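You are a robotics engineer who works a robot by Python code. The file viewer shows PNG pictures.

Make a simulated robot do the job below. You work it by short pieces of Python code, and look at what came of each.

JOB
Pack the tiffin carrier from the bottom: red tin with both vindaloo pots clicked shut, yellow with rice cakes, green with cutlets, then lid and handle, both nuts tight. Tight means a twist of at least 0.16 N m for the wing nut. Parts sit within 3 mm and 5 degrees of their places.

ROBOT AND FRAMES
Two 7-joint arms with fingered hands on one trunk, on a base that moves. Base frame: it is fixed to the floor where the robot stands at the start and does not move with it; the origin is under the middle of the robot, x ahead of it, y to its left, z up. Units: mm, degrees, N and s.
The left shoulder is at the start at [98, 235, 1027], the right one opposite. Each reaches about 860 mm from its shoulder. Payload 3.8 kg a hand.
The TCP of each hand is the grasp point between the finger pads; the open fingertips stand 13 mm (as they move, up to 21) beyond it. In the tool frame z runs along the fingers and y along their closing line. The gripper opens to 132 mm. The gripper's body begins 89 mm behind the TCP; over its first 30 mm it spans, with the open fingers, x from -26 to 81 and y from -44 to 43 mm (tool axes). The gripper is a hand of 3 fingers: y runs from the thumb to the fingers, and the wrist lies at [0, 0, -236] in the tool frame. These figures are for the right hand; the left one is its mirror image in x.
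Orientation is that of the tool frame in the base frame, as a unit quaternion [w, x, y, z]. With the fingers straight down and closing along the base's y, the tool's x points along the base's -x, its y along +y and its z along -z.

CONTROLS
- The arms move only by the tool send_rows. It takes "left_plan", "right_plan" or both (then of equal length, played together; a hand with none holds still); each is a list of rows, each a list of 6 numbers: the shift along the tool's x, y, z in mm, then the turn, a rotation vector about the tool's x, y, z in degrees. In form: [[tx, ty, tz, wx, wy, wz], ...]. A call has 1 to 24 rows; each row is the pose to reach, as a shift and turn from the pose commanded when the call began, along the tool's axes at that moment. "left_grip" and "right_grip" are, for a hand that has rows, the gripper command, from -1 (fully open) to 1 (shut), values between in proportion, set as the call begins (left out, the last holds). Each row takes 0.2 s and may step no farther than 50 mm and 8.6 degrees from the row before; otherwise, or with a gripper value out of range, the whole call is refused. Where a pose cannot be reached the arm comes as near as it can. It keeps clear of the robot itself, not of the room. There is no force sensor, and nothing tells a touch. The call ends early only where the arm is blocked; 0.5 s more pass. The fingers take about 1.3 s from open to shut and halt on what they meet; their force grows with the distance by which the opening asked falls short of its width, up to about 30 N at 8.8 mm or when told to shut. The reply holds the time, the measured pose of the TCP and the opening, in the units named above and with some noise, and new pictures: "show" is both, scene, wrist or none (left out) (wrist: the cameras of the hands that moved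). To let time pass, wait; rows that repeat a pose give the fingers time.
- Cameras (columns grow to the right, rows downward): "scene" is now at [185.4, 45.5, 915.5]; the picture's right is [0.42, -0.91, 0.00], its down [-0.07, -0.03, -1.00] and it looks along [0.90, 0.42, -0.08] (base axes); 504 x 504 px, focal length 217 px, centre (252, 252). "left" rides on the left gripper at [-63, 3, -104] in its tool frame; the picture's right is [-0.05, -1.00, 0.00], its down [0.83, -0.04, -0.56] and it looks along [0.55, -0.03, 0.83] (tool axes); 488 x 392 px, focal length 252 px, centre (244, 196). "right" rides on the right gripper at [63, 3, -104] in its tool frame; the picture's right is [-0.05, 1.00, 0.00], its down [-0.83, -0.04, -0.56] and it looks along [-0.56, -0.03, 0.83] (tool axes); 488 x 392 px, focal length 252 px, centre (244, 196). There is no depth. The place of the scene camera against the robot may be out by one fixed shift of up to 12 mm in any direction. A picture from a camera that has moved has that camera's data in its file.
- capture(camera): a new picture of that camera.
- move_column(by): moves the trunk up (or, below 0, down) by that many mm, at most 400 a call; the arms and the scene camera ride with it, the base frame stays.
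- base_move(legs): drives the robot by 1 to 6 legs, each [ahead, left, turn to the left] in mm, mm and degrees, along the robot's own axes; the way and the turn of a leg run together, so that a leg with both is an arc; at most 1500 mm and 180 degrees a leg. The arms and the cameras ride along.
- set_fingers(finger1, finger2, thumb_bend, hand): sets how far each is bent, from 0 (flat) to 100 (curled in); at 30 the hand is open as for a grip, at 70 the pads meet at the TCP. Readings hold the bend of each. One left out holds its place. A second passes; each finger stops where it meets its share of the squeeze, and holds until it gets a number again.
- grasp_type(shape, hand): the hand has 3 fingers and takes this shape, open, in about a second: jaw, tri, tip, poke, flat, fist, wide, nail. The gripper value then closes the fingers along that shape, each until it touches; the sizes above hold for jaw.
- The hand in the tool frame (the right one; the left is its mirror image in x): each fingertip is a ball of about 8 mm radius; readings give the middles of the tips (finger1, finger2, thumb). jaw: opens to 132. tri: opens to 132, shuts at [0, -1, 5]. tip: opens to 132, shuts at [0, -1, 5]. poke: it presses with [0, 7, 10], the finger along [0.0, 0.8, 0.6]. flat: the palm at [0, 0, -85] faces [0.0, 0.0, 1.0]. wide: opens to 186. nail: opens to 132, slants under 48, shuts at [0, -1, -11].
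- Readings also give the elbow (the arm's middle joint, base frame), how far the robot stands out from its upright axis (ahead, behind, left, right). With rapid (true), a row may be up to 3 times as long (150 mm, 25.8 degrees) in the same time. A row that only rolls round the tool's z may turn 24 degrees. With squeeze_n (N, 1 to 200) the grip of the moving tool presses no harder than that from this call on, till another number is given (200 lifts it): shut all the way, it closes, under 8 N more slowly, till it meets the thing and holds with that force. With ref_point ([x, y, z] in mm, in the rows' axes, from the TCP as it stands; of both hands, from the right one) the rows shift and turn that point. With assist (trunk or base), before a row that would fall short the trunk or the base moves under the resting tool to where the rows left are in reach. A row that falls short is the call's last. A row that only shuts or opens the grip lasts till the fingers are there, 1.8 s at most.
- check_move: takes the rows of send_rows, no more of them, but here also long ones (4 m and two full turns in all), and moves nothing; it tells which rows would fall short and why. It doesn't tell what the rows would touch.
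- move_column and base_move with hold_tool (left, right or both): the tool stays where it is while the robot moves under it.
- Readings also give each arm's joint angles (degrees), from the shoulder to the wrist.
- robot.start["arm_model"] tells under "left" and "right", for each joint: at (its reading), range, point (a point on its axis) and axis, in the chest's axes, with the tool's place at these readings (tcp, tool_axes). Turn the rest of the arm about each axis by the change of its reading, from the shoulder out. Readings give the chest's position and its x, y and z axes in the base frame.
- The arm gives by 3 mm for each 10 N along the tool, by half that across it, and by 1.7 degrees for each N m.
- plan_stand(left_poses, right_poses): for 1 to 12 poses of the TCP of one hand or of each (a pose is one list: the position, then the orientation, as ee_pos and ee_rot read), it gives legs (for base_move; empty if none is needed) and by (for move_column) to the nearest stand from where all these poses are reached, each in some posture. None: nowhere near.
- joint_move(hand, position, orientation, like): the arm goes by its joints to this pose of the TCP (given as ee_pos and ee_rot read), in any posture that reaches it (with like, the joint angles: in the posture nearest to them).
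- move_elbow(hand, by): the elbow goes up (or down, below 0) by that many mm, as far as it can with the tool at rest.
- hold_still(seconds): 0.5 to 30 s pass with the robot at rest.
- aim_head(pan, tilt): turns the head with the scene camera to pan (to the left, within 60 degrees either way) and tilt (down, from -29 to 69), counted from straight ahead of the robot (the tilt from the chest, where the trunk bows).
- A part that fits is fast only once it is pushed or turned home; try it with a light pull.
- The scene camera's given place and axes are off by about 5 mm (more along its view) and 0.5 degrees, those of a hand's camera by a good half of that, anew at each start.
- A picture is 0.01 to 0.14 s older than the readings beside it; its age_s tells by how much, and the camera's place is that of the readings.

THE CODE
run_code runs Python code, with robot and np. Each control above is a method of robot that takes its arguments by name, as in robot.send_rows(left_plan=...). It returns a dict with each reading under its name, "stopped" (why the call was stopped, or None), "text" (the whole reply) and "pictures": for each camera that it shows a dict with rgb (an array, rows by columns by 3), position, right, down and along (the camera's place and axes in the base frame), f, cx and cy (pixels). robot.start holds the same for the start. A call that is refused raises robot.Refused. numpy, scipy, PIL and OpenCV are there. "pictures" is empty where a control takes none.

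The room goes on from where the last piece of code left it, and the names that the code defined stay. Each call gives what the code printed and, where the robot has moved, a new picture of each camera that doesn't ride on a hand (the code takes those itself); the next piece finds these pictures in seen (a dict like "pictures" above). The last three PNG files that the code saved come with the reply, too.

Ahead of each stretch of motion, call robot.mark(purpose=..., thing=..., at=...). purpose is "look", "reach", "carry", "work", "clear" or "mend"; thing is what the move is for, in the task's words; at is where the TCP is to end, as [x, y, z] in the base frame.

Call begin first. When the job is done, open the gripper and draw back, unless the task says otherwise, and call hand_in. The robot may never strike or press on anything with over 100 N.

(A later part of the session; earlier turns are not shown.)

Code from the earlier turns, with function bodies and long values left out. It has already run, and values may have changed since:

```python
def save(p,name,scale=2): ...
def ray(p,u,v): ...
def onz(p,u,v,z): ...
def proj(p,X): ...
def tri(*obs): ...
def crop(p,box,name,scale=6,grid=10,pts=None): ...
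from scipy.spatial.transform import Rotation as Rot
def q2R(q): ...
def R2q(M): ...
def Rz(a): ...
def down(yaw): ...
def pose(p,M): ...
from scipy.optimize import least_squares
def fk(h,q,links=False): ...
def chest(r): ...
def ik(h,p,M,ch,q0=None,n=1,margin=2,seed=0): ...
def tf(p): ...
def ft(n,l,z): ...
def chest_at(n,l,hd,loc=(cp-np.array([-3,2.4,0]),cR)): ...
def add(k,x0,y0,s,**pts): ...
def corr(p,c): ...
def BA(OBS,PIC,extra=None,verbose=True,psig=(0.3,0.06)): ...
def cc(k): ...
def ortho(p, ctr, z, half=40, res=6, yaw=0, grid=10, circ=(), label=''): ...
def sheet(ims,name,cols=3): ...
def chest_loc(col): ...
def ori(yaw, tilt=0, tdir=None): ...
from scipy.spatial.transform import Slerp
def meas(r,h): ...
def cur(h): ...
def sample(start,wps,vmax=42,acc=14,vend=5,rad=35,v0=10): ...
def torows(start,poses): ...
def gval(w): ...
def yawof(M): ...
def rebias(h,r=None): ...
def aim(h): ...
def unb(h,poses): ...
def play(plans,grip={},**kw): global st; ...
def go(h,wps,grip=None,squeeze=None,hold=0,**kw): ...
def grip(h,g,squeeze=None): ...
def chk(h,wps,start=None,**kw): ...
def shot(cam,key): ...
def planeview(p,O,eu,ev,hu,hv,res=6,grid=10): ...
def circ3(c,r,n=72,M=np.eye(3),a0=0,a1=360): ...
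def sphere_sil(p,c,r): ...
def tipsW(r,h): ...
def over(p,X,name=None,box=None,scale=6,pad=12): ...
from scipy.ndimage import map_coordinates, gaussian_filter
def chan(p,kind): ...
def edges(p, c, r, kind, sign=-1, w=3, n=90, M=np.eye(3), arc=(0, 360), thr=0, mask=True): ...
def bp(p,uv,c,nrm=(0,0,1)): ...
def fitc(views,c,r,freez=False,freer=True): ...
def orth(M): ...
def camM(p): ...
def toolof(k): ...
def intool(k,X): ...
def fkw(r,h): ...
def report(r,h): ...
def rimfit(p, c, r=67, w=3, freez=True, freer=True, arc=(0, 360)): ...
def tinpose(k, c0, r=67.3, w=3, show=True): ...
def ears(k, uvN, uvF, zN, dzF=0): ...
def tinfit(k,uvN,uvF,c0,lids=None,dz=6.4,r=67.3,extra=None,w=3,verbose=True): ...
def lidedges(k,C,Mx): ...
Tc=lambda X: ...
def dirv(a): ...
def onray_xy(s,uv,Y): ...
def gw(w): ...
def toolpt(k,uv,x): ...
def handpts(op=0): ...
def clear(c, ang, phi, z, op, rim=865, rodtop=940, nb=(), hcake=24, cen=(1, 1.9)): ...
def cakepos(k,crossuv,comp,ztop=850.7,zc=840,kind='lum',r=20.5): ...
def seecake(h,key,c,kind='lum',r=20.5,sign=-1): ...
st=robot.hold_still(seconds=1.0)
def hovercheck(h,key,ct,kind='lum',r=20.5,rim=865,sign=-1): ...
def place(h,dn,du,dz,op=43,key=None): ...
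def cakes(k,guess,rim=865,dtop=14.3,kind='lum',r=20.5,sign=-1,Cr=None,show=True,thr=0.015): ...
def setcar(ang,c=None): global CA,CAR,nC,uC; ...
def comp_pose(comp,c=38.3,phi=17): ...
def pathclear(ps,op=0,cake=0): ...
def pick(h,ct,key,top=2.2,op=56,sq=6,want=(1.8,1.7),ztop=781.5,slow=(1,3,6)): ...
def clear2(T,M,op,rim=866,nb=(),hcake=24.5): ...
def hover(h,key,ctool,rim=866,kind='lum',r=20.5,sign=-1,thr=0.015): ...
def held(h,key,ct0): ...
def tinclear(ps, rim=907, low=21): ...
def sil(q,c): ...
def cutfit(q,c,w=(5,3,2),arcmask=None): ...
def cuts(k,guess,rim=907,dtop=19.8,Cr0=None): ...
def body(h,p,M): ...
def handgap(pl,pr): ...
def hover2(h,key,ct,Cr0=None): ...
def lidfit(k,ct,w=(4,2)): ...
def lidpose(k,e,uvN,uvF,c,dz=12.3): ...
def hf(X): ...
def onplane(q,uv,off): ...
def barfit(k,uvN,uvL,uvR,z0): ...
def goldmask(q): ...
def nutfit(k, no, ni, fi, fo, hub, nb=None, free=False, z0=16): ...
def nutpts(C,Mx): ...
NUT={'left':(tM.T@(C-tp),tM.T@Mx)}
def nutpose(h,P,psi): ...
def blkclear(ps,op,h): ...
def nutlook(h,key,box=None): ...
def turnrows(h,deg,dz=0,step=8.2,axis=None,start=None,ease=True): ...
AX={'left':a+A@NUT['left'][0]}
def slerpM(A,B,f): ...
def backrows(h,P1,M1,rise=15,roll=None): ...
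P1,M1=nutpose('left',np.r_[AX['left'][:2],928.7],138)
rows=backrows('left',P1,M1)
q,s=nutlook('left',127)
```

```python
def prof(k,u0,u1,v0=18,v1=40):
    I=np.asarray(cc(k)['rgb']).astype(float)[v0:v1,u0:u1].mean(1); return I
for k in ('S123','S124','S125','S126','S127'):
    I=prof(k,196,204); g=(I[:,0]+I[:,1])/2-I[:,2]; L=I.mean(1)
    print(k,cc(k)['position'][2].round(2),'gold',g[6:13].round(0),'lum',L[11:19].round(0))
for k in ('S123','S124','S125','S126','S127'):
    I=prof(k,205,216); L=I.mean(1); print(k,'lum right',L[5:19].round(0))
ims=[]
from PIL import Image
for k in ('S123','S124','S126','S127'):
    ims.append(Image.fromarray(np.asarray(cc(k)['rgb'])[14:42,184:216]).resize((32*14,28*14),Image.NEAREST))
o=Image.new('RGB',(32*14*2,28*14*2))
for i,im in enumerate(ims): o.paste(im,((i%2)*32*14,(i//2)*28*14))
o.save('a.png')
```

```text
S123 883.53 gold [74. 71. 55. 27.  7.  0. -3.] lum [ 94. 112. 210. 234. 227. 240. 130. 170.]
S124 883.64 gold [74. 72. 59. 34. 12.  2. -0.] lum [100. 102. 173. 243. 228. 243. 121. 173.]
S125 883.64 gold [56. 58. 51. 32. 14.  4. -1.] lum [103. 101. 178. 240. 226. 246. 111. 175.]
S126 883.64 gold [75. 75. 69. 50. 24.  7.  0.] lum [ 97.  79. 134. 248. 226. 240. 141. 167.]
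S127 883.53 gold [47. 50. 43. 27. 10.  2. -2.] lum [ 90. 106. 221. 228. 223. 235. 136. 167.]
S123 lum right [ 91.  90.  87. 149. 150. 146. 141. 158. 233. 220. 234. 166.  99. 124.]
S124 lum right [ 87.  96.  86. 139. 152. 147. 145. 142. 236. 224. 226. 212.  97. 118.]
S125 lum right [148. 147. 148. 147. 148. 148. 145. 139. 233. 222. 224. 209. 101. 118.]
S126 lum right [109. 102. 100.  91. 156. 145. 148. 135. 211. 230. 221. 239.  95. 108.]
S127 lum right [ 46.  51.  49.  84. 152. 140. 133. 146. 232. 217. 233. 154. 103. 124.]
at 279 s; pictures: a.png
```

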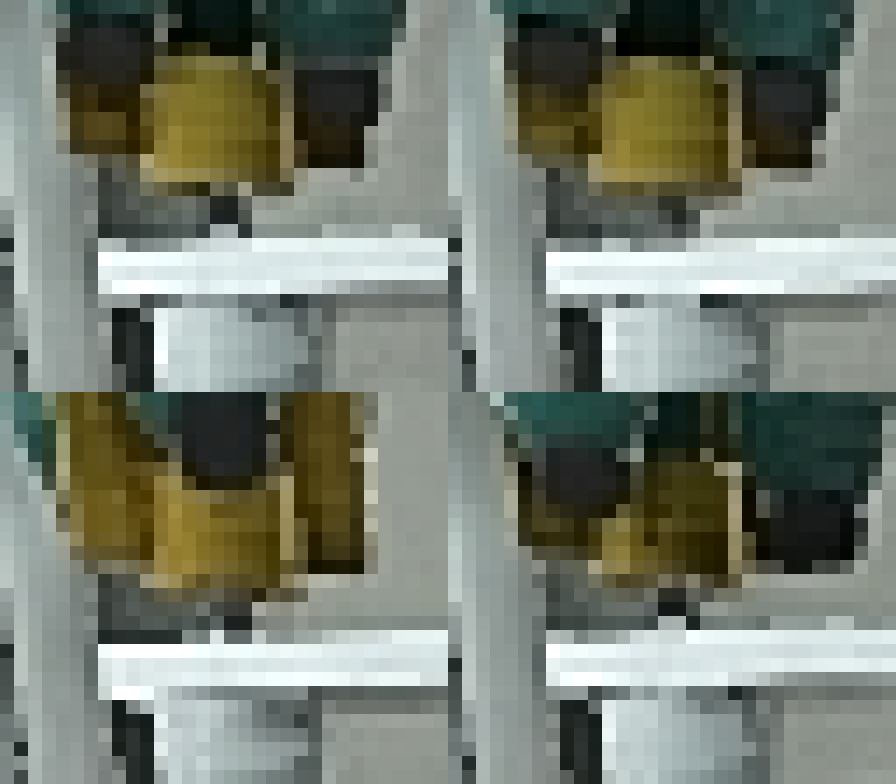

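```python
C,Mx=nutfit('L127',(254.3,152),(254.2,172.7),(254.3,192.7),(254.8,210),[(237.3,174.5),(240,181.5),(246,186.3),(264.3,166.5),(259,162.3)],(251,142.2),free=False,z0=21)
def leanM(h,yaw,lean=5):
    out=CA+90 if h=='left' else CA-90
    return ori(yaw,lean,out+180)
def gripose(h,Pn,yaw,lean=5,zt=4.0,xy=(0,0)):
    M=leanM(h,yaw,lean); return np.array(Pn)-M@np.array([xy[0],xy[1],zt]),M
a,A=aim('left'); PN={'left':a+A@intool('L127',C+[0,0,17])}; print(PN, (-leanM('left',100)[:,2]).round(3))
psi=np.degrees(np.arctan2(Mx[1,0],Mx[0,0])); print('wings',psi)
q0=np.array(st['left_joint angles'],float)
for lean in (5,7):
  for dz in (0,3.5):
    print(lean,dz,[(y,blkclear([gripose('left',PN['left']-[0,0,dz],y,lean)],-18,'left')[0]) for y in (145,138,130,40,25,10,-5,-20,-45)])
for y in (138,90,45,0,-45,-70,-85): P,M=gripose('left',PN['left'],y,6); e,q0=ik('left',P,M,chest(st),q0); print(y,round(e,1),q0.round(0))
```

```text
L127 base tool [ 0.97 -4.08 20.75] world [729.9 467.2 930.7] tilt(tool x,y) deg [-4.8 -5.2] dir rel 3.8 res 0.82
{'left': array([731.4409868 , 468.63658319, 947.32682228])} [-0.009  0.087  0.996]
wings 138.6700267558274
5 0 [(145, 6), (138, 8), (130, 13), (40, 18), (25, 12), (10, 10), (-5, 10), (-20, 13), (-45, 23)]
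5 3.5 [(145, 5), (138, 8), (130, 13), (40, 17), (25, 10), (10, 7), (-5, 8), (-20, 11), (-45, 23)]
7 0 [(145, 6), (138, 8), (130, 13), (40, 19), (25, 14), (10, 11), (-5, 12), (-20, 14), (-45, 24)]
7 3.5 [(145, 6), (138, 9), (130, 14), (40, 19), (25, 12), (10, 9), (-5, 10), (-20, 13), (-45, 24)]
138 0.0 [123.  32. -66.  39. -87. 101.  58.]
90 0.0 [123.  32. -66.  39. -87. 101.  10.]
45 0.0 [123.  32. -65.  39. -88. 101. -35.]
0 0.0 [123.  32. -65.  39. -88. 101. -80.]
-45 0.0 [ 123.   32.  -65.   39.  -88.  101. -125.]
-70 0.0 [ 123.   32.  -65.   39.  -88.  101. -150.]
-85 0.0 [ 123.   32.  -65.   39.  -88.  102. -165.]
at 279 s; pictures: none, as the robot has not moved
```

```python
PN['left']=np.array([730.6,468.0,947.3]); LEAN=6
def rollseq(h,Pn,y0,y1,step=22.5,xy=(0,0)):
    n=int(np.ceil(abs(y1-y0)/step))+1; v=np.ones(n); v[0]=v[-1]=.55; f=np.cumsum(v)/v.sum()
    return [gripose(h,Pn,y0+(y1-y0)*x,LEAN,xy=xy) for x in f]
a,A=aim('left'); P,M=gripose('left',PN['left'],136,LEAN)
rows=[((a+P)/2,slerpM(A,M,.5)),(P,M),(P,M)]+rollseq('left',PN['left'],136,-46)
robot.mark(purpose='work',thing='wing nut',at=[float(x) for x in P])
play({'left':rows},{'left':1},squeeze_n=10)
q,s=nutlook('left',128)
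def gap(k,u0=196,u1=204):
    I=np.asarray(cc(k)['rgb']).astype(float)[:,u0:u1].mean(1); g=(I[:,0]+I[:,1])/2-I[:,2]; L=I.mean(1)
    vb=18+int(np.argmax(L[18:44]>195)); lo=L[vb-2]; hi=230
    vbar=vb+1-np.clip((L[vb]-lo)/(hi-lo),0,1)-np.clip((L[vb-1]-lo)/(hi-lo),0,1)
    pk=g[vb-9:vb].max(); v=vb
    while g[v]<pk/2: v-=1
    vn=v+.5+(g[v]-pk/2)/(g[v]-g[v+1]); print(k,'nut %.2f bar %.2f gap %.2f px'%(vn,vbar,vbar-vn)); return vbar-vn
for k in ('S123','S126','S127','S128'): gap(k)
```

```text
left t 282.2 p [730.5 470.1 951.3] yaw -46.2 dev [-0.1  1.7  0. ] fkdev [1.2 0.6 1.1] [ 0.4  0.1 -0.1] w 4.5 bend [70.0, 72.0, 68.0] tips [[-11.1, 6.8, 4.9], [11.6, 4.9, 4.4], [0.3, -8.9, 2.2]] q [123, 32, -66, 39, -88, 101, -126] chest [204.0, 143.2, 1063.4]
scene z 883.4
S123 nut 27.14 bar 31.02 gap 3.88 px
S126 nut 27.98 bar 31.63 gap 3.65 px
S127 nut 27.62 bar 30.95 gap 3.33 px
S128 nut 27.72 bar 31.00 gap 3.28 px
at 282 s; pictures: scene, a.png, b.png
```

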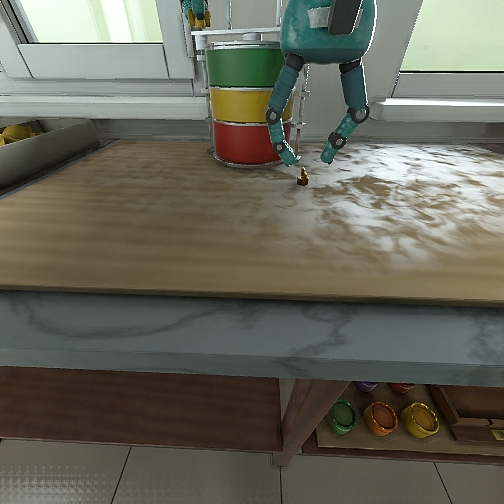

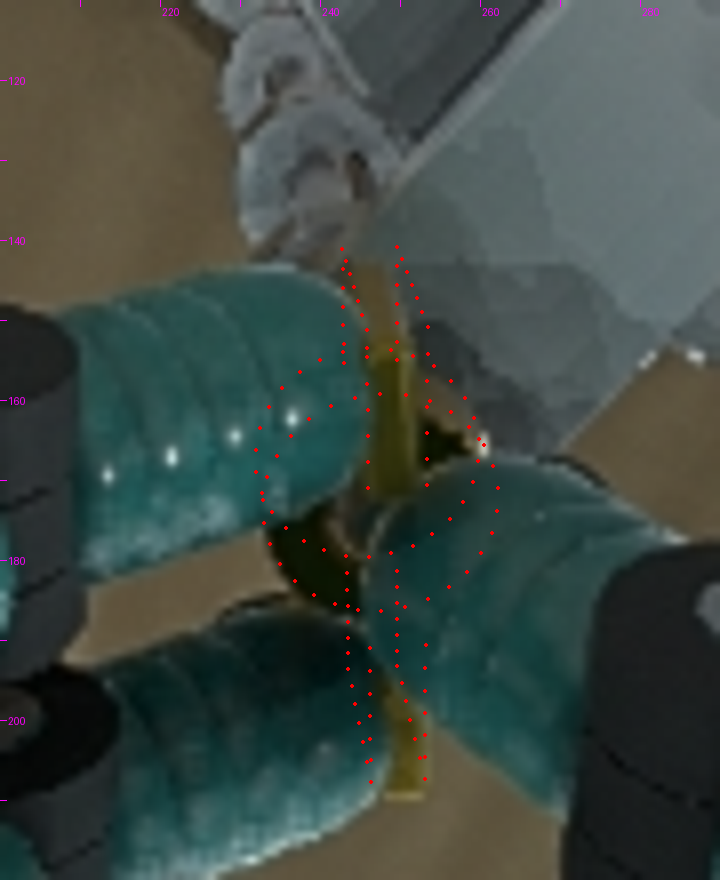

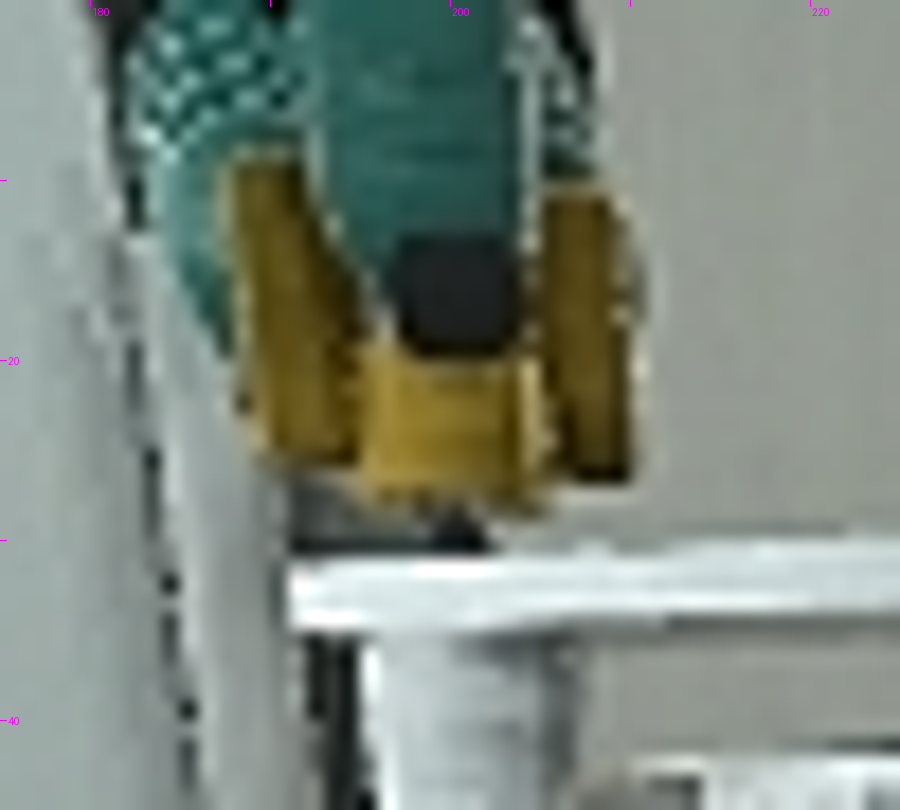

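```python
def back(h,y0,y1,rise=14.5,op=13,xy=(0,0),xy1=None):
    a,A=aim(h); Pn=PN[h]; up=lambda z:Pn+[0,0,z]; xy1=xy if xy1 is None else xy1
    rows=[(a+[0,0,1.5],A),(a+[0,0,7],A),gripose(h,up(rise),y0,LEAN,xy=xy)]
    rows+=rollseq(h,up(rise),y0,y1,xy=xy)
    rows+=[gripose(h,up(z),y1,LEAN,xy=xy1) for z in (7,2,0)]
    play({h:rows},{h:gw(op)})
def lag(h):
    t=st[h+'_fingertips']; return round(float(np.degrees(np.arctan2(t[0][1]-t[1][1],24))*(1 if h=='left' else -1)),1)
def stroke(h,ys,sq=10,close=True):
    for i in range(len(ys)-1):
        rows=rollseq(h,PN[h],ys[i],ys[i+1])
        if i==0 and close: play({h:[aim(h)]+rows},{h:1},squeeze_n=sq)
        else: play({h:rows})
        print('   lag',lag(h))
        if lag(h)>14 or st[h+'_width']>9: print('RESISTANCE'); return False
    return True
def wgap(k,h='left'):
    # wing's lower edge to the bar's top, from brightness only
    u0,u1=(206,210) if h=='left' else (316,320)
    L=np.asarray(cc(k)['rgb']).astype(float)[:,u0:u1].mean((1,2)); print(k,L[23:35].round(0))
key=129
for i in range(2):
    PN['left'][2]-=0.5
    back('left',-46,136)
    ok=stroke('left',[136,45,-46])
    q,s=nutlook('left',key); gap('S%d'%key); wgap('S%d'%key); key+=1
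    if not ok: break
for k in ('S123','S126','S128'): wgap(k)
```

```text
left t 285.8 p [729.1 470.5 958.1] yaw 136.2 dev [-1.5  2.1  7.3] fkdev [-0.8  0.3  7.1] [ 0.4 -0.3  0.4] w 14.6 bend [68.0, 66.0, 65.0] tips [[-12.8, 13.7, 4.2], [11.8, 14.7, 5.2], [-1.2, -14.8, 2.2]] q [124, 33, -68, 39, -85, 101, 57] chest [202.9, 142.3, 1062.7]
left t 287.7 p [731.7 469.1 951.4] yaw 45.8 dev [1.1 0.7 0.6] fkdev [1.1 1.2 0.3] [0.  0.1 0.6] w 0.0 bend [74.0, 69.0, 70.0] tips [[-11.3, -1.2, 1.7], [12.0, 7.5, 6.0], [0.2, -11.5, 5.9]] q [124, 32, -67, 39, -86, 101, -34] chest [203.7, 143.5, 1062.4]
   lag -19.9
left t 289.3 p [729.7 466.2 952.1] yaw -45.6 dev [-0.9 -2.2  1.3] fkdev [-1.  -1.   0.8] [0.1 0.3 0.5] w 0.0 bend [75.0, 69.0, 70.0] tips [[-13.2, -1.8, 0.7], [11.5, 8.3, 6.4], [0.5, -10.0, 5.1]] q [124, 32, -67, 39, -87, 101, -125] chest [202.4, 143.4, 1062.2]
   lag -22.8
scene z 883.6
S129 nut 29.04 bar 31.42 gap 2.38 px
S129 [144. 141. 145. 145. 148. 144. 142. 126. 236. 233. 227. 248.]
left t 292.9 p [727.6 466.5 962. ] yaw 136.1 dev [-3.  -1.9 11.7] fkdev [-2.2 -2.2 10. ] [-0.3  0.3  0.2] w 13.0 bend [69.0, 68.0, 67.0] tips [[-12.2, 11.3, 1.4], [12.4, 11.2, 4.8], [0.1, -12.9, 2.6]] q [124, 32, -66, 39, -87, 102, 57] chest [202.7, 142.5, 1063.3]
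left t 294.9 p [730.3 470.6 957.8] yaw 45.7 dev [-0.3  2.2  7.5] fkdev [-1.8  3.1  8.2] [ 0.4 -0.2  0.6] w 6.1 bend [74.0, 72.0, 72.0] tips [[-12.3, 3.1, -0.2], [12.0, 3.7, 3.4], [-0.2, -5.5, 1.2]] q [124, 32, -66, 39, -88, 102, -34] chest [201.5, 143.4, 1064.5]
   lag -1.4
left t 296.5 p [731.3 466.3 956.7] yaw -46.0 dev [ 0.7 -2.1  6.4] fkdev [-0.6 -1.9  7.3] [-0.1 -0.7  0.2] w 4.4 bend [72.0, 72.0, 72.0] tips [[-12.8, 4.1, 1.5], [12.0, 3.7, 3.4], [0.1, -4.1, -0.1]] q [123, 33, -65, 40, -88, 101, -125] chest [201.9, 142.9, 1064.5]
   lag 1.0
scene z 884.5
S130 nut 30.46 bar 32.48 gap 2.02 px
S130 [148. 148. 150. 150. 149. 149. 148. 146. 131. 220. 214. 210.]
S123 [ 27.  21.  14. 153. 155. 146. 140. 157. 236. 223. 232. 190.]
S126 [ 48.  41.  36.  16. 165. 151. 147. 135. 192. 232. 226. 243.]
S128 [ 41.  36.  33.  30. 168. 147. 140. 170. 232. 222. 236. 136.]
at 296 s; pictures: scene, a.png, b.png
```

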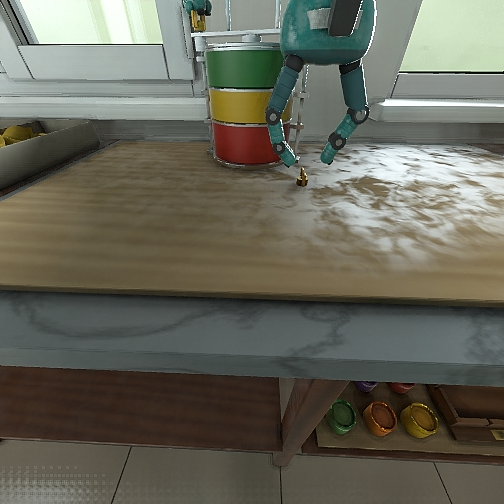

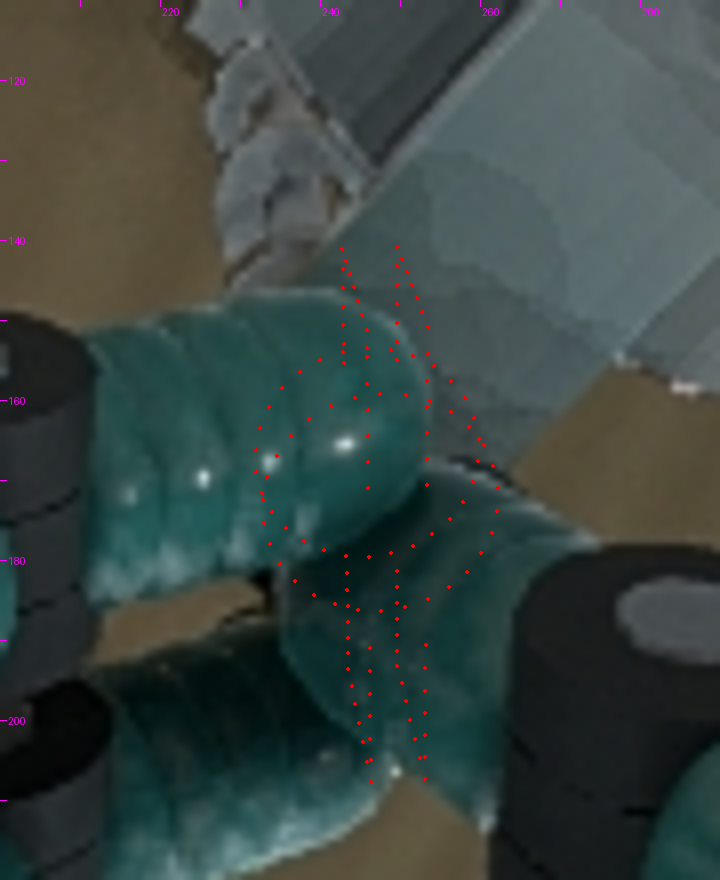

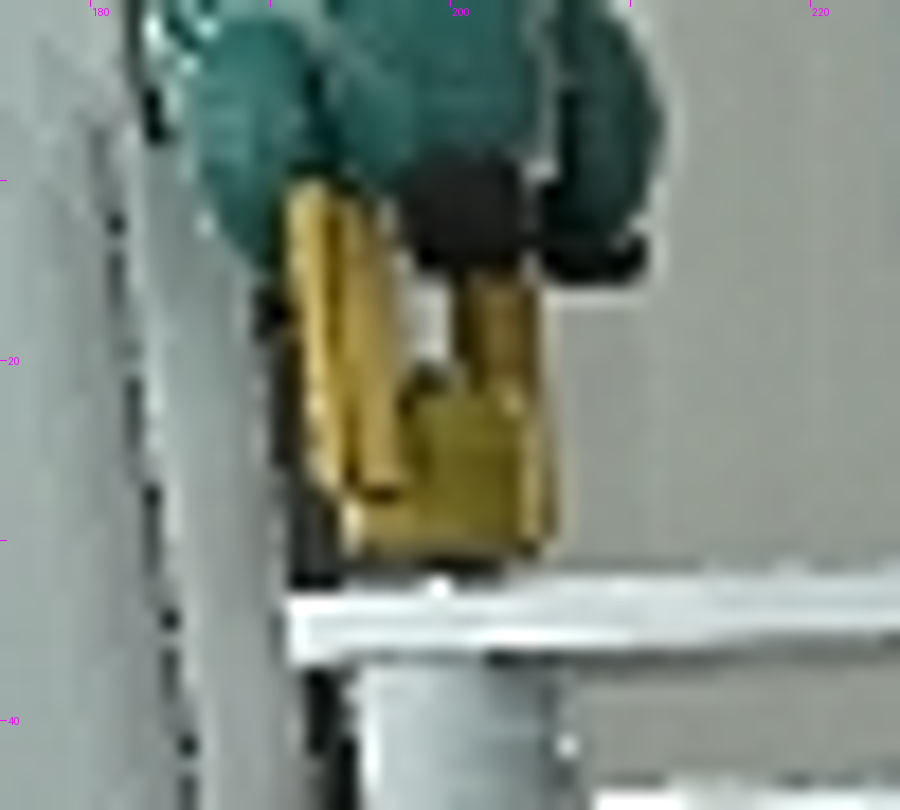

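```python
P,M=gripose('left',PN['left']+[0,0,21],-46,LEAN); a,A=aim('left')
robot.mark(purpose='mend',thing='wing nut',at=[float(x) for x in P])
play({'left':[(a+[0,0,7],A),(a+[0,0,14],A),(P,M)]},{'left':gw(16)})
q=shot('left',131); s=shot('scene',131); crop(q,(195,105,295,215),'a.png',9); crop(s,(175,0,225,45),'b.png',18); gap('S131')
crop(cc('S129'),(175,0,225,45),'c.png',18)
```

```text
left t 297.6 p [730.6 468.  970.4] yaw -46.1 dev [ 0.  -0.4 -0.9] fkdev [-0.1 -0.2 -0. ] [ 0.1 -0.3  0. ] w 17.4 bend [65.0, 65.0, 65.0] tips [[-11.5, 16.9, 6.2], [12.1, 16.1, 4.6], [0.8, -18.1, 3.5]] q [125, 32, -65, 37, -87, 103, -126] chest [203.8, 143.3, 1063.3]
S131 nut 29.65 bar 32.00 gap 2.35 px
at 298 s; pictures: scene, a.png, b.png, c.png
```

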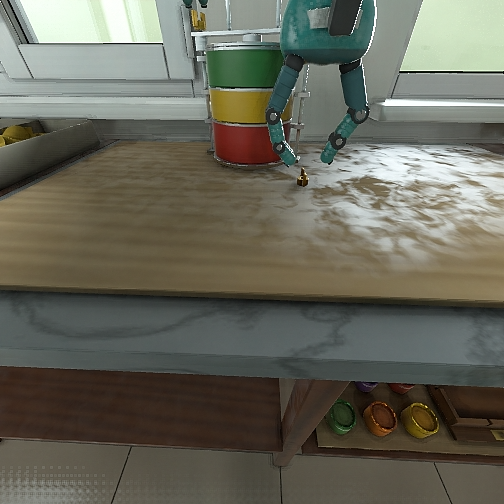

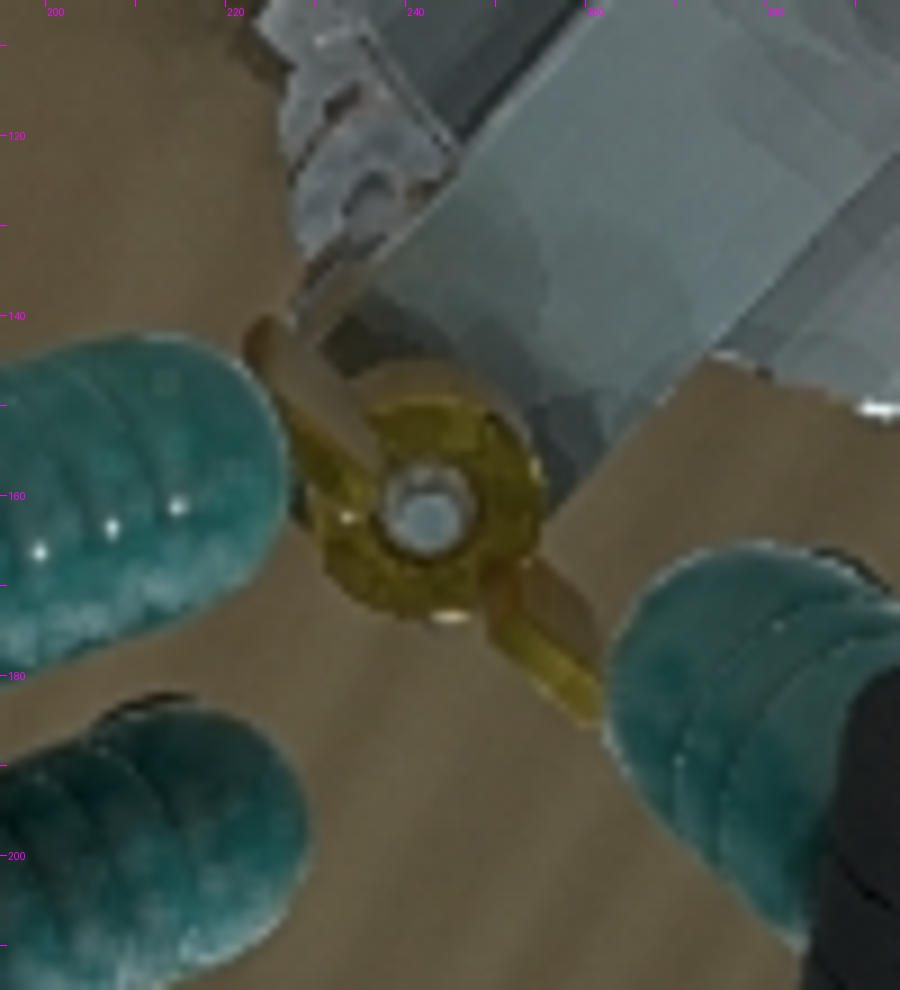

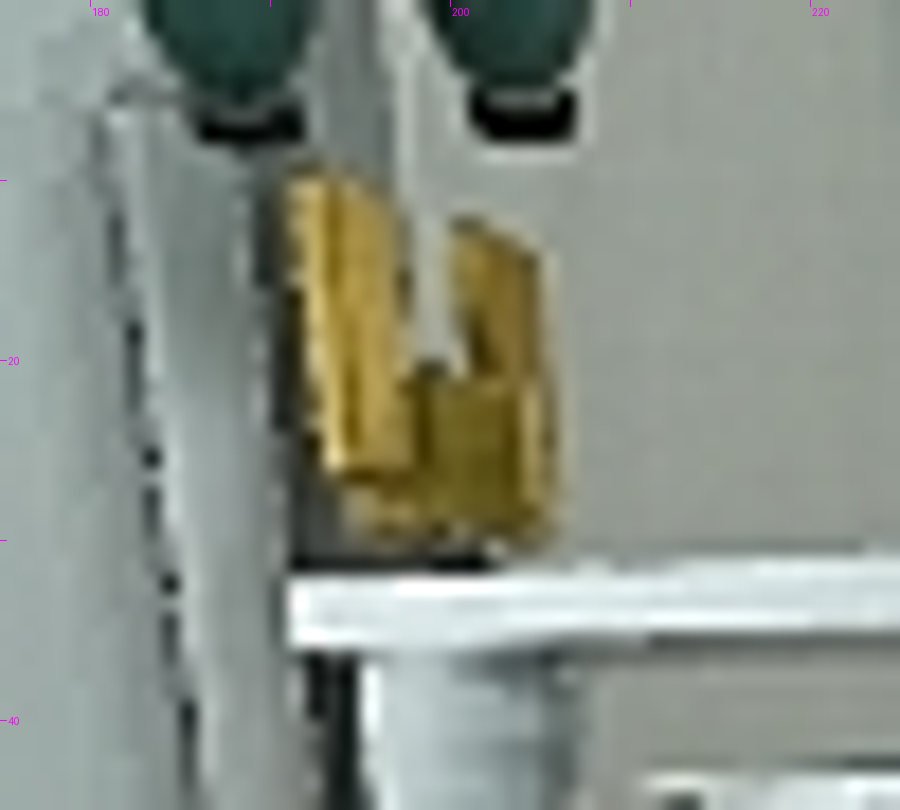

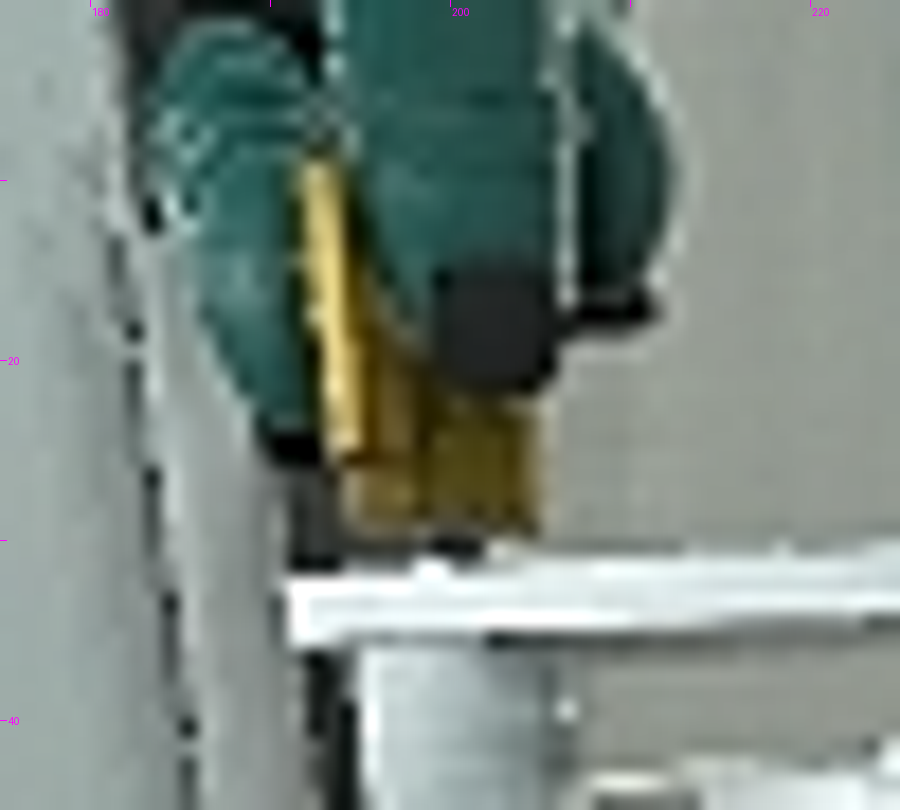

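```python
def nutfit2(k,pts,hub,z0,yawguess):
    # upright nut; pts = list of ((r,h),uv)
    q=cc(k); tp,tM=toolof(k); hub=np.array(hub,float)
    def f(x):
        C=x[:3]; Mx=Rz(np.degrees(x[3])); o=[proj(q,C+Mx@np.array([r,0,h_]))-np.array(uv) for (r,h_),uv in pts]
        Ch=C+[0,0,8.5]; o.append(2*(np.linalg.norm(bp(q,hub,Ch,np.array([0,0,1.]))-Ch,axis=1)-7.9)); return np.concatenate(o)
    s_=least_squares(f,np.r_[tp+tM@[0,0,z0],np.radians(yawguess)],x_scale=[1,1,1,.02]); C=s_.x[:3]
    print(k,'base tool',intool(k,C).round(2),C.round(1),'wings %.1f'%np.degrees(s_.x[3]),'res',np.abs(s_.fun).max().round(2)); return C,Rz(np.degrees(s_.x[3]))
C,Mx=nutfit2('L131',[((5.6,18),(235.3,162.7)),((-5.6,18),(250,175.3)),((-15.7,18),(261.3,184.5)),((15.7,2.5),(223.8,140.9))],[(229,160),(255.3,160),(243,173.7),(242.5,149),(233,169.5),(252,152)],42,0)
over(cc('L131'),nutpts(C,Mx),'a.png',box=(205,125,280,200),scale=11)
a,A=aim('left'); print('axis in commanded frame',a+A@intool('L131',C+[0,0,17]),PN)
# automatic fit of an upright nut from the gold mask
from scipy.ndimage import distance_transform_edt
import cv2
def gold(q):
    I=np.asarray(q['rgb']).astype(float)+3; r,g,b=I[...,0],I[...,1],I[...,2]; return gaussian_filter((np.minimum(r,g)-b)/(r+g+b),0.5)
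plt_=(np.clip(gold(cc('L131'))[125:200,205:280]/0.35,0,1)*255).astype(np.uint8); Image.fromarray(plt_).resize((750,750),Image.NEAREST).save('b.png')
```

```text
L131 base tool [ 3.77  0.87 41.25] [728.5 467.  931.4] wings 1.0 res 1.2
axis in commanded frame [729.12726584 467.48845157 946.88865946] {'left': array([730.6, 468. , 946.3])}
at 298 s; pictures: a.png, b.png
```

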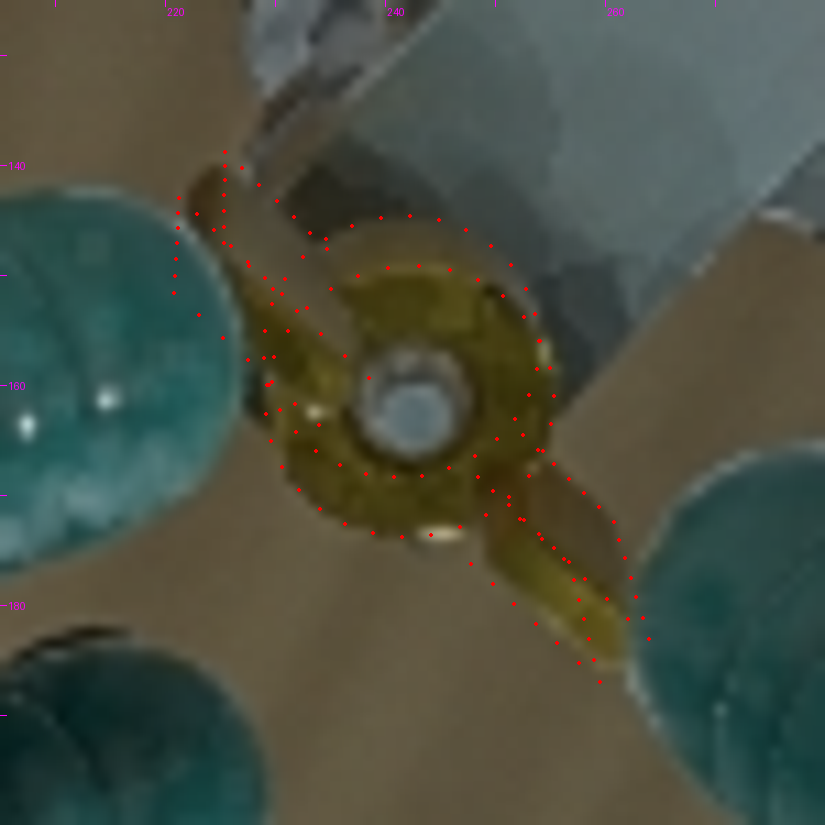

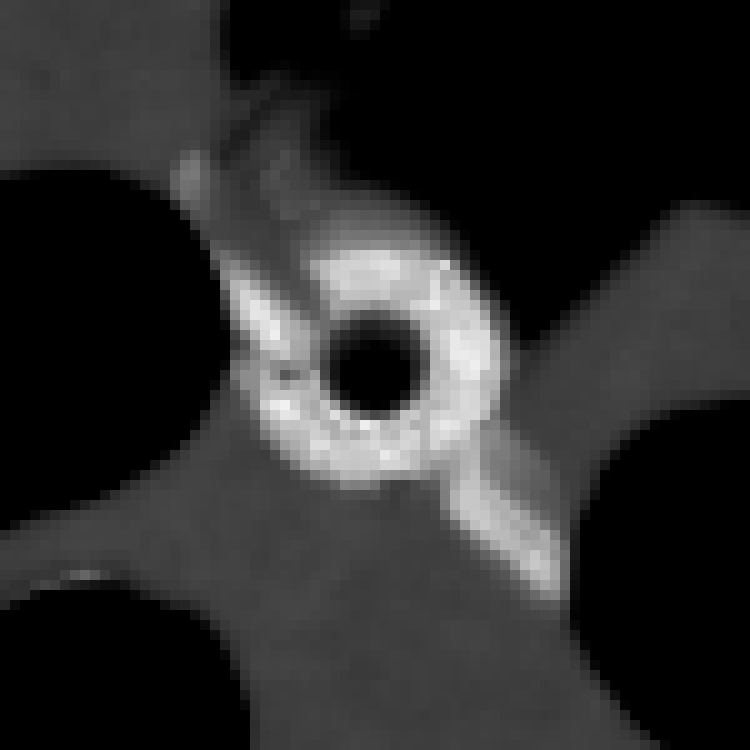

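```python
PN['left']=np.array([729.8,467.7,946.3]); RISE=21
def devz(h): 
    return np.mean([st[h+'_ee_pos'][2],fkw(st,h)[2]])-aim(h)[0][2]
def back(h,y0,y1,op=11,risen=False):
    a,A=aim(h); Pn=PN[h]; up=lambda z:Pn+[0,0,z]
    rows=[] if risen else [(a+[0,0,2],A),(a+[0,0,10],A),gripose(h,up(RISE),y0,LEAN)]
    rows+=rollseq(h,up(RISE),y0,y1)
    rows+=[gripose(h,up(z),y1,LEAN) for z in (12,5,1.5,0)]
    play({h:rows},{h:gw(op)}); print('   devz',round(devz(h),1)); return devz(h)<3
print(blkclear([gripose('left',PN['left'],-1,LEAN)],-13.5,'left'))
robot.mark(purpose='work',thing='wing nut',at=[float(x) for x in PN['left']+[0,0,4]])
ok=back('left',-46,-1,risen=True)
q=shot('left',132); crop(q,(200,115,290,225),'c.png',8)
if ok:
    stroke('left',[-1,-42,-83])
    q,s=nutlook('left',133); gap('S133')
```

```text
[7]
left t 299.3 p [730.  469.4 949.9] yaw -1.0 dev [ 0.2  1.3 -0.4] fkdev [ 0.7 -0.  -0.2] [ 0.  -0.   0.1] w 10.2 bend [67.0, 67.0, 67.0] tips [[-12.1, 12.8, 4.6], [12.4, 13.2, 5.1], [-0.1, -13.9, 4.3]] q [123, 33, -66, 40, -87, 101, -80] chest [203.9, 143.2, 1063.3]
   devz -0.3
left t 300.8 p [729.4 469.  951.4] yaw -42.2 dev [-0.4  0.9  1.1] fkdev [0.3 1.1 0.4] [-0.1 -0.1 -0. ] w 1.9 bend [69.0, 71.0, 69.0] tips [[-11.9, 9.1, 4.9], [11.9, 5.7, 4.3], [0.3, -8.0, 2.7]] q [123, 33, -66, 40, -87, 101, -121] chest [203.9, 143.2, 1063.3]
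   lag 8.1
left t 301.7 p [729.  468.7 951.8] yaw -83.2 dev [-0.8  0.6  1.5] fkdev [-0.1  0.6  0.4] [ 0.5  0.3 -0.2] w 0.4 bend [69.0, 71.0, 71.0] tips [[-11.9, 9.1, 4.9], [11.9, 5.5, 5.2], [0.1, -7.0, 3.0]] q [123, 32, -66, 40, -88, 101, -162] chest [203.9, 143.1, 1063.3]
   lag 8.5
scene z 884.3
S133 nut 30.16 bar 32.02 gap 1.86 px
at 302 s; pictures: scene, c.png, a.png, b.png
```

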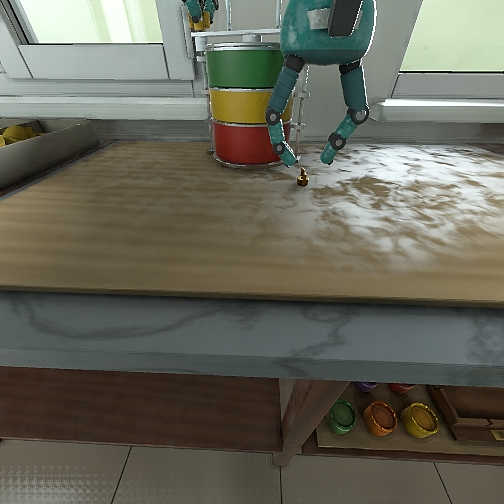

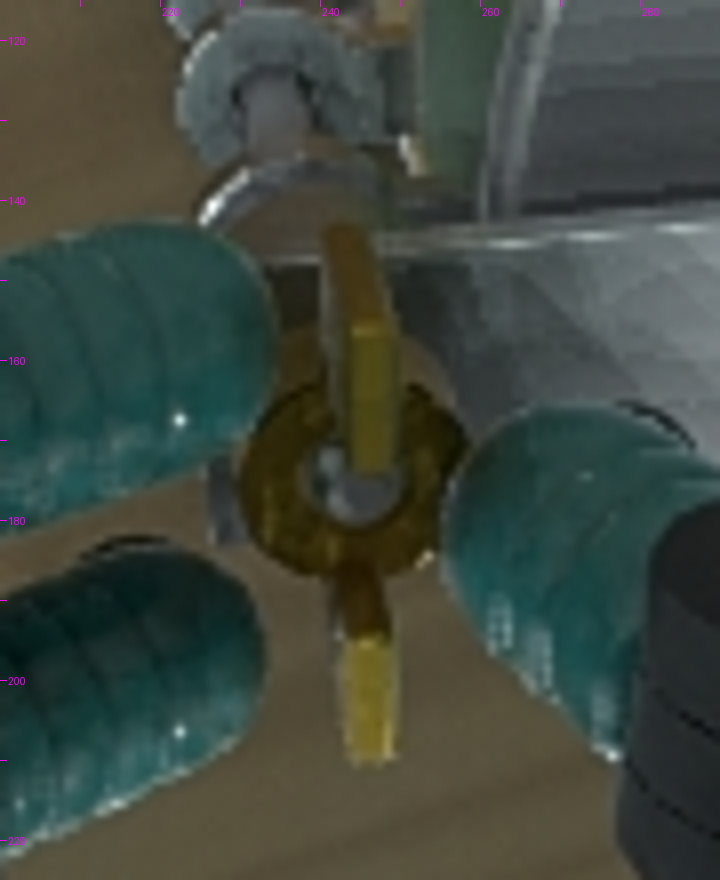

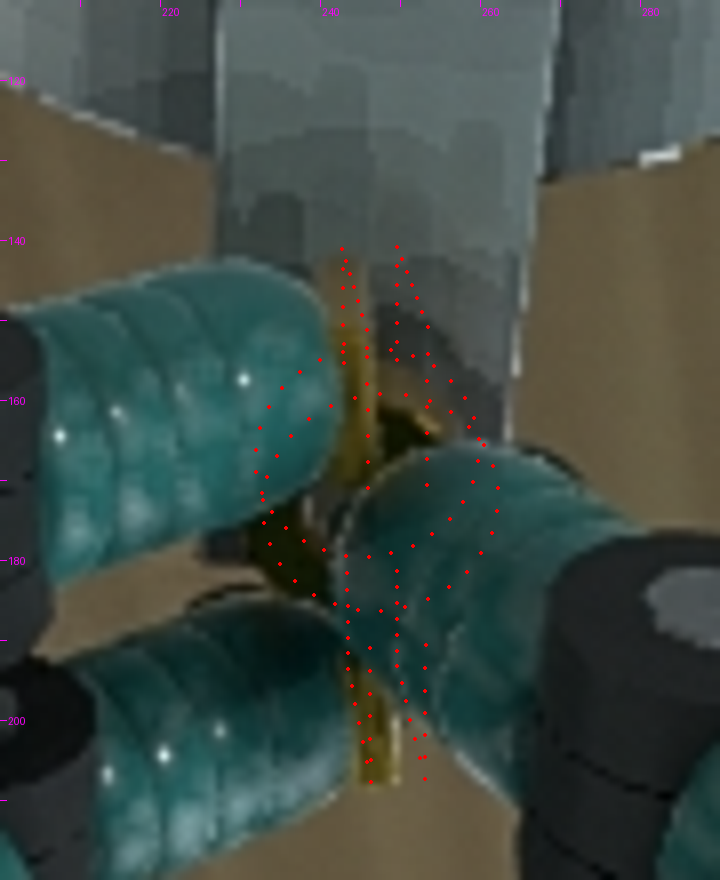

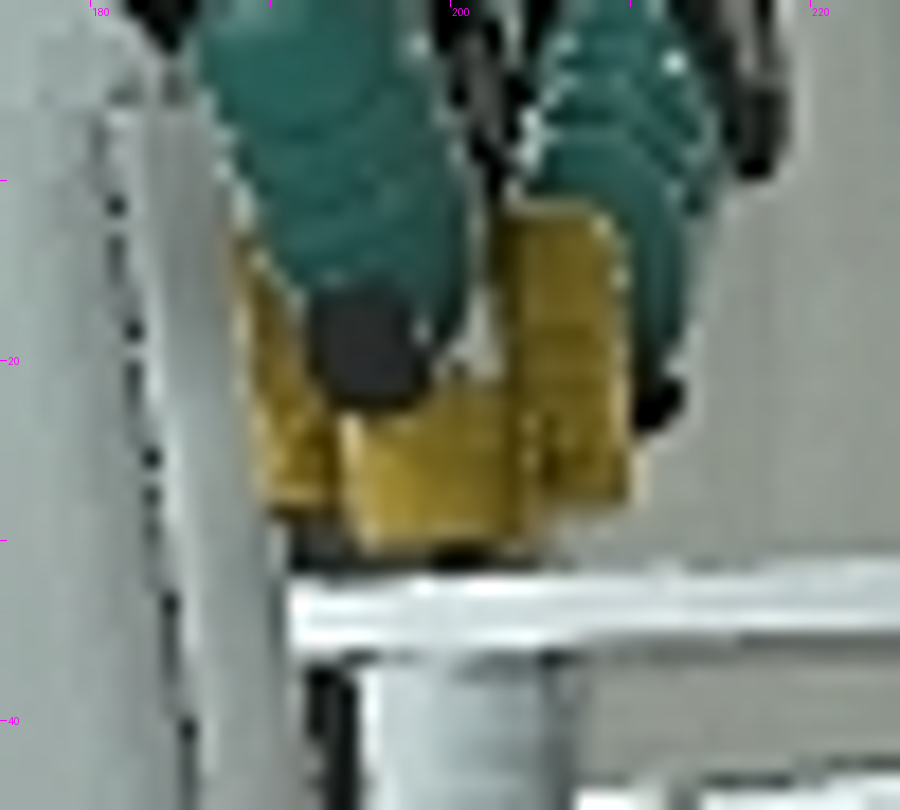

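```python
import inspect
s=shot('scene',134); save(s,'c.png') if False else None
from PIL import Image
Image.fromarray(np.asarray(s['rgb'])).resize((1008,1008),Image.LANCZOS).save('c.png')
gap('S134')
q=shot('left',134); Image.fromarray(np.asarray(q['rgb'])).resize((976,784),Image.LANCZOS).save('a.png')
crop(s,(175,0,225,45),'b.png',18)
```

```text
S134 nut 30.15 bar 32.01 gap 1.86 px
at 302 s; pictures: c.png, a.png, b.png
```

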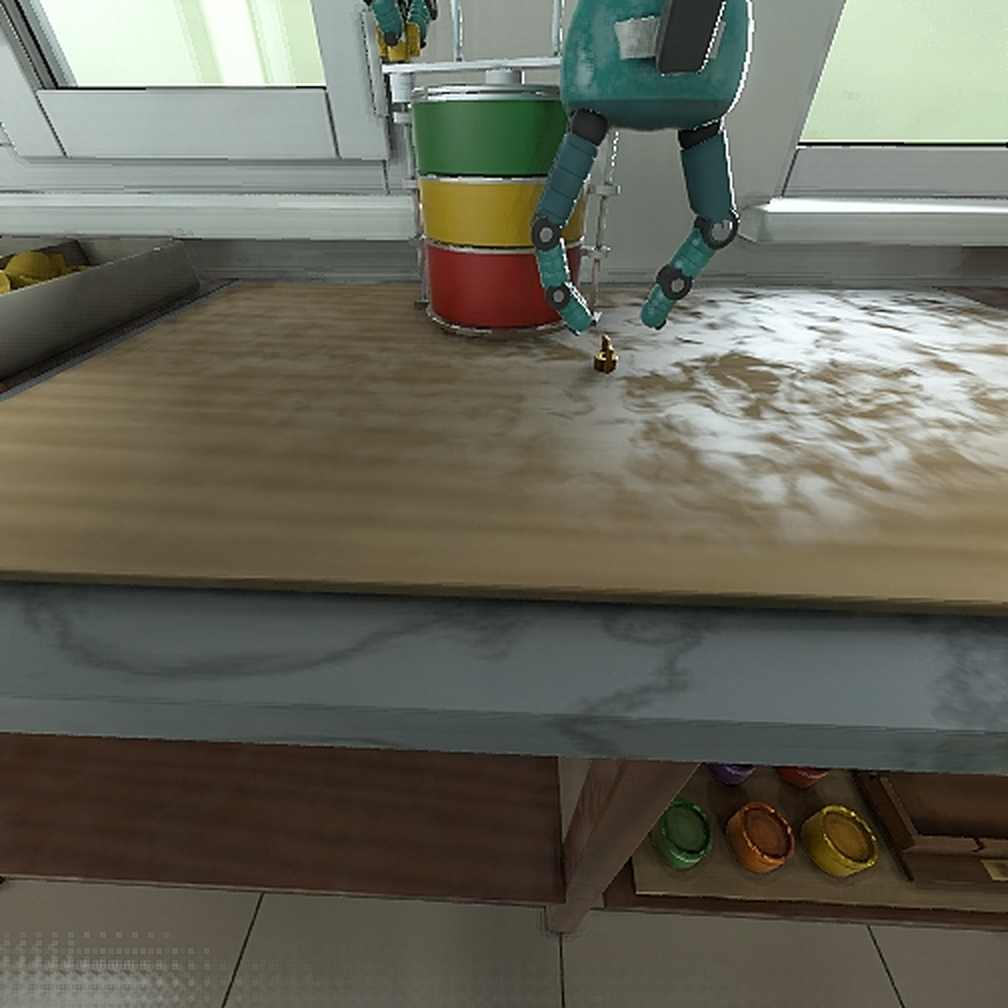

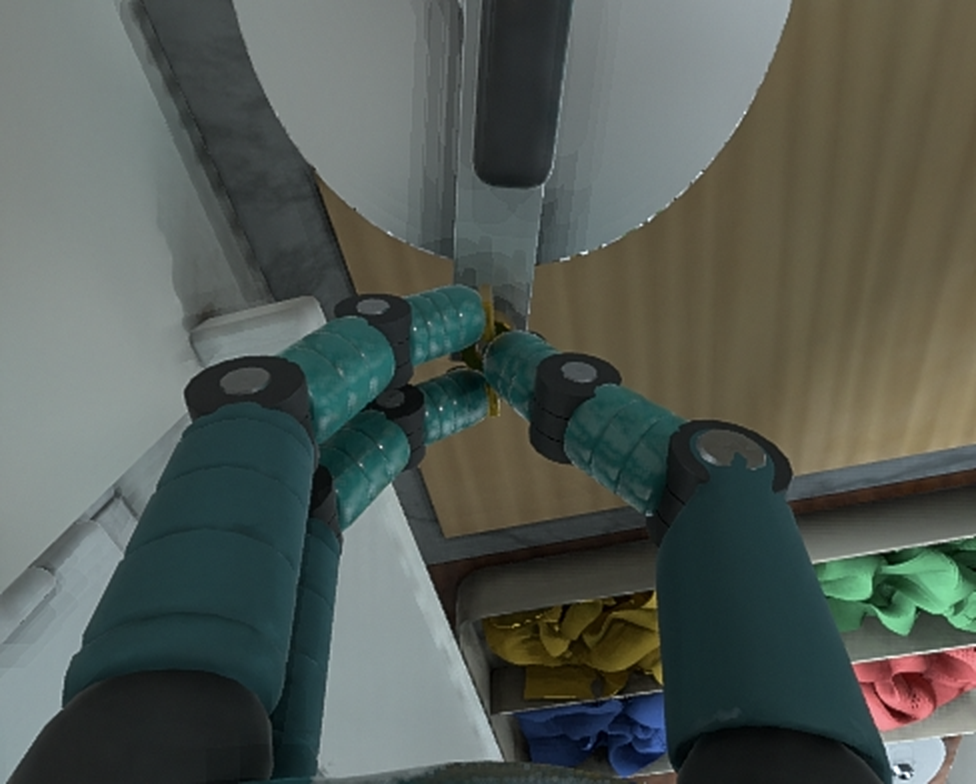

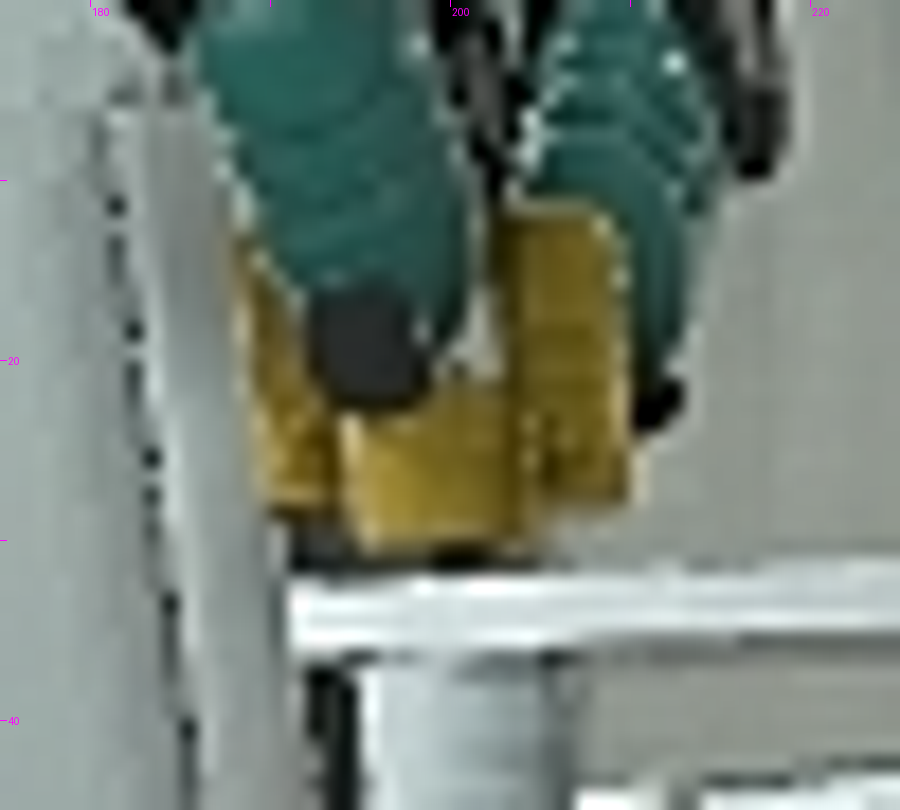

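```python
PN['left'][2]=945.8
robot.mark(purpose='work',thing='first wing nut',at=[729,468,950])
ok=back('left',-83,101)
if ok:
    ok=stroke('left',[101,10,-83])
s=shot('scene',135); gap('S135'); crop(s,(175,0,225,45),'b.png',18)
q=shot('left',135); crop(q,(190,110,300,230),'a.png',7)
```

```text
left t 305.4 p [729.2 467.8 949.2] yaw 100.9 dev [-0.6 -0.3 -0.6] fkdev [-0.1 -0.1 -1.1] [-0.   0.2 -0.1] w 9.9 bend [66.0, 67.0, 67.0] tips [[-12.1, 14.4, 6.1], [11.9, 12.7, 4.3], [0.0, -15.5, 4.6]] q [123, 33, -66, 40, -87, 101, 22] chest [204.1, 143.4, 1060.5]
   devz -0.8
left t 307.5 p [728.6 468.7 949.7] yaw 9.8 dev [-1.2  0.6 -0.1] fkdev [-0.1  1.4 -0.6] [ 0.   0.1 -0.2] w 2.3 bend [70.0, 71.0, 69.0] tips [[-12.5, 8.1, 6.1], [12.0, 4.5, 4.7], [-0.7, -8.2, 2.5]] q [123, 33, -66, 40, -87, 101, -69] chest [204.1, 143.8, 1060.4]
   lag 8.5
left t 309.2 p [730.  468.8 949.1] yaw -82.9 dev [ 0.2  0.7 -0.7] fkdev [0.5 0.2 0.4] [ 0.  -0.2  0.1] w 1.8 bend [70.0, 71.0, 69.0] tips [[-11.0, 8.4, 5.2], [12.0, 4.5, 4.7], [-0.7, -8.2, 2.5]] q [123, 33, -65, 41, -88, 101, -162] chest [204.4, 143.7, 1060.4]
   lag 9.2
S135 nut 27.29 bar 29.00 gap 1.71 px
at 309 s; pictures: scene, b.png, a.png
```

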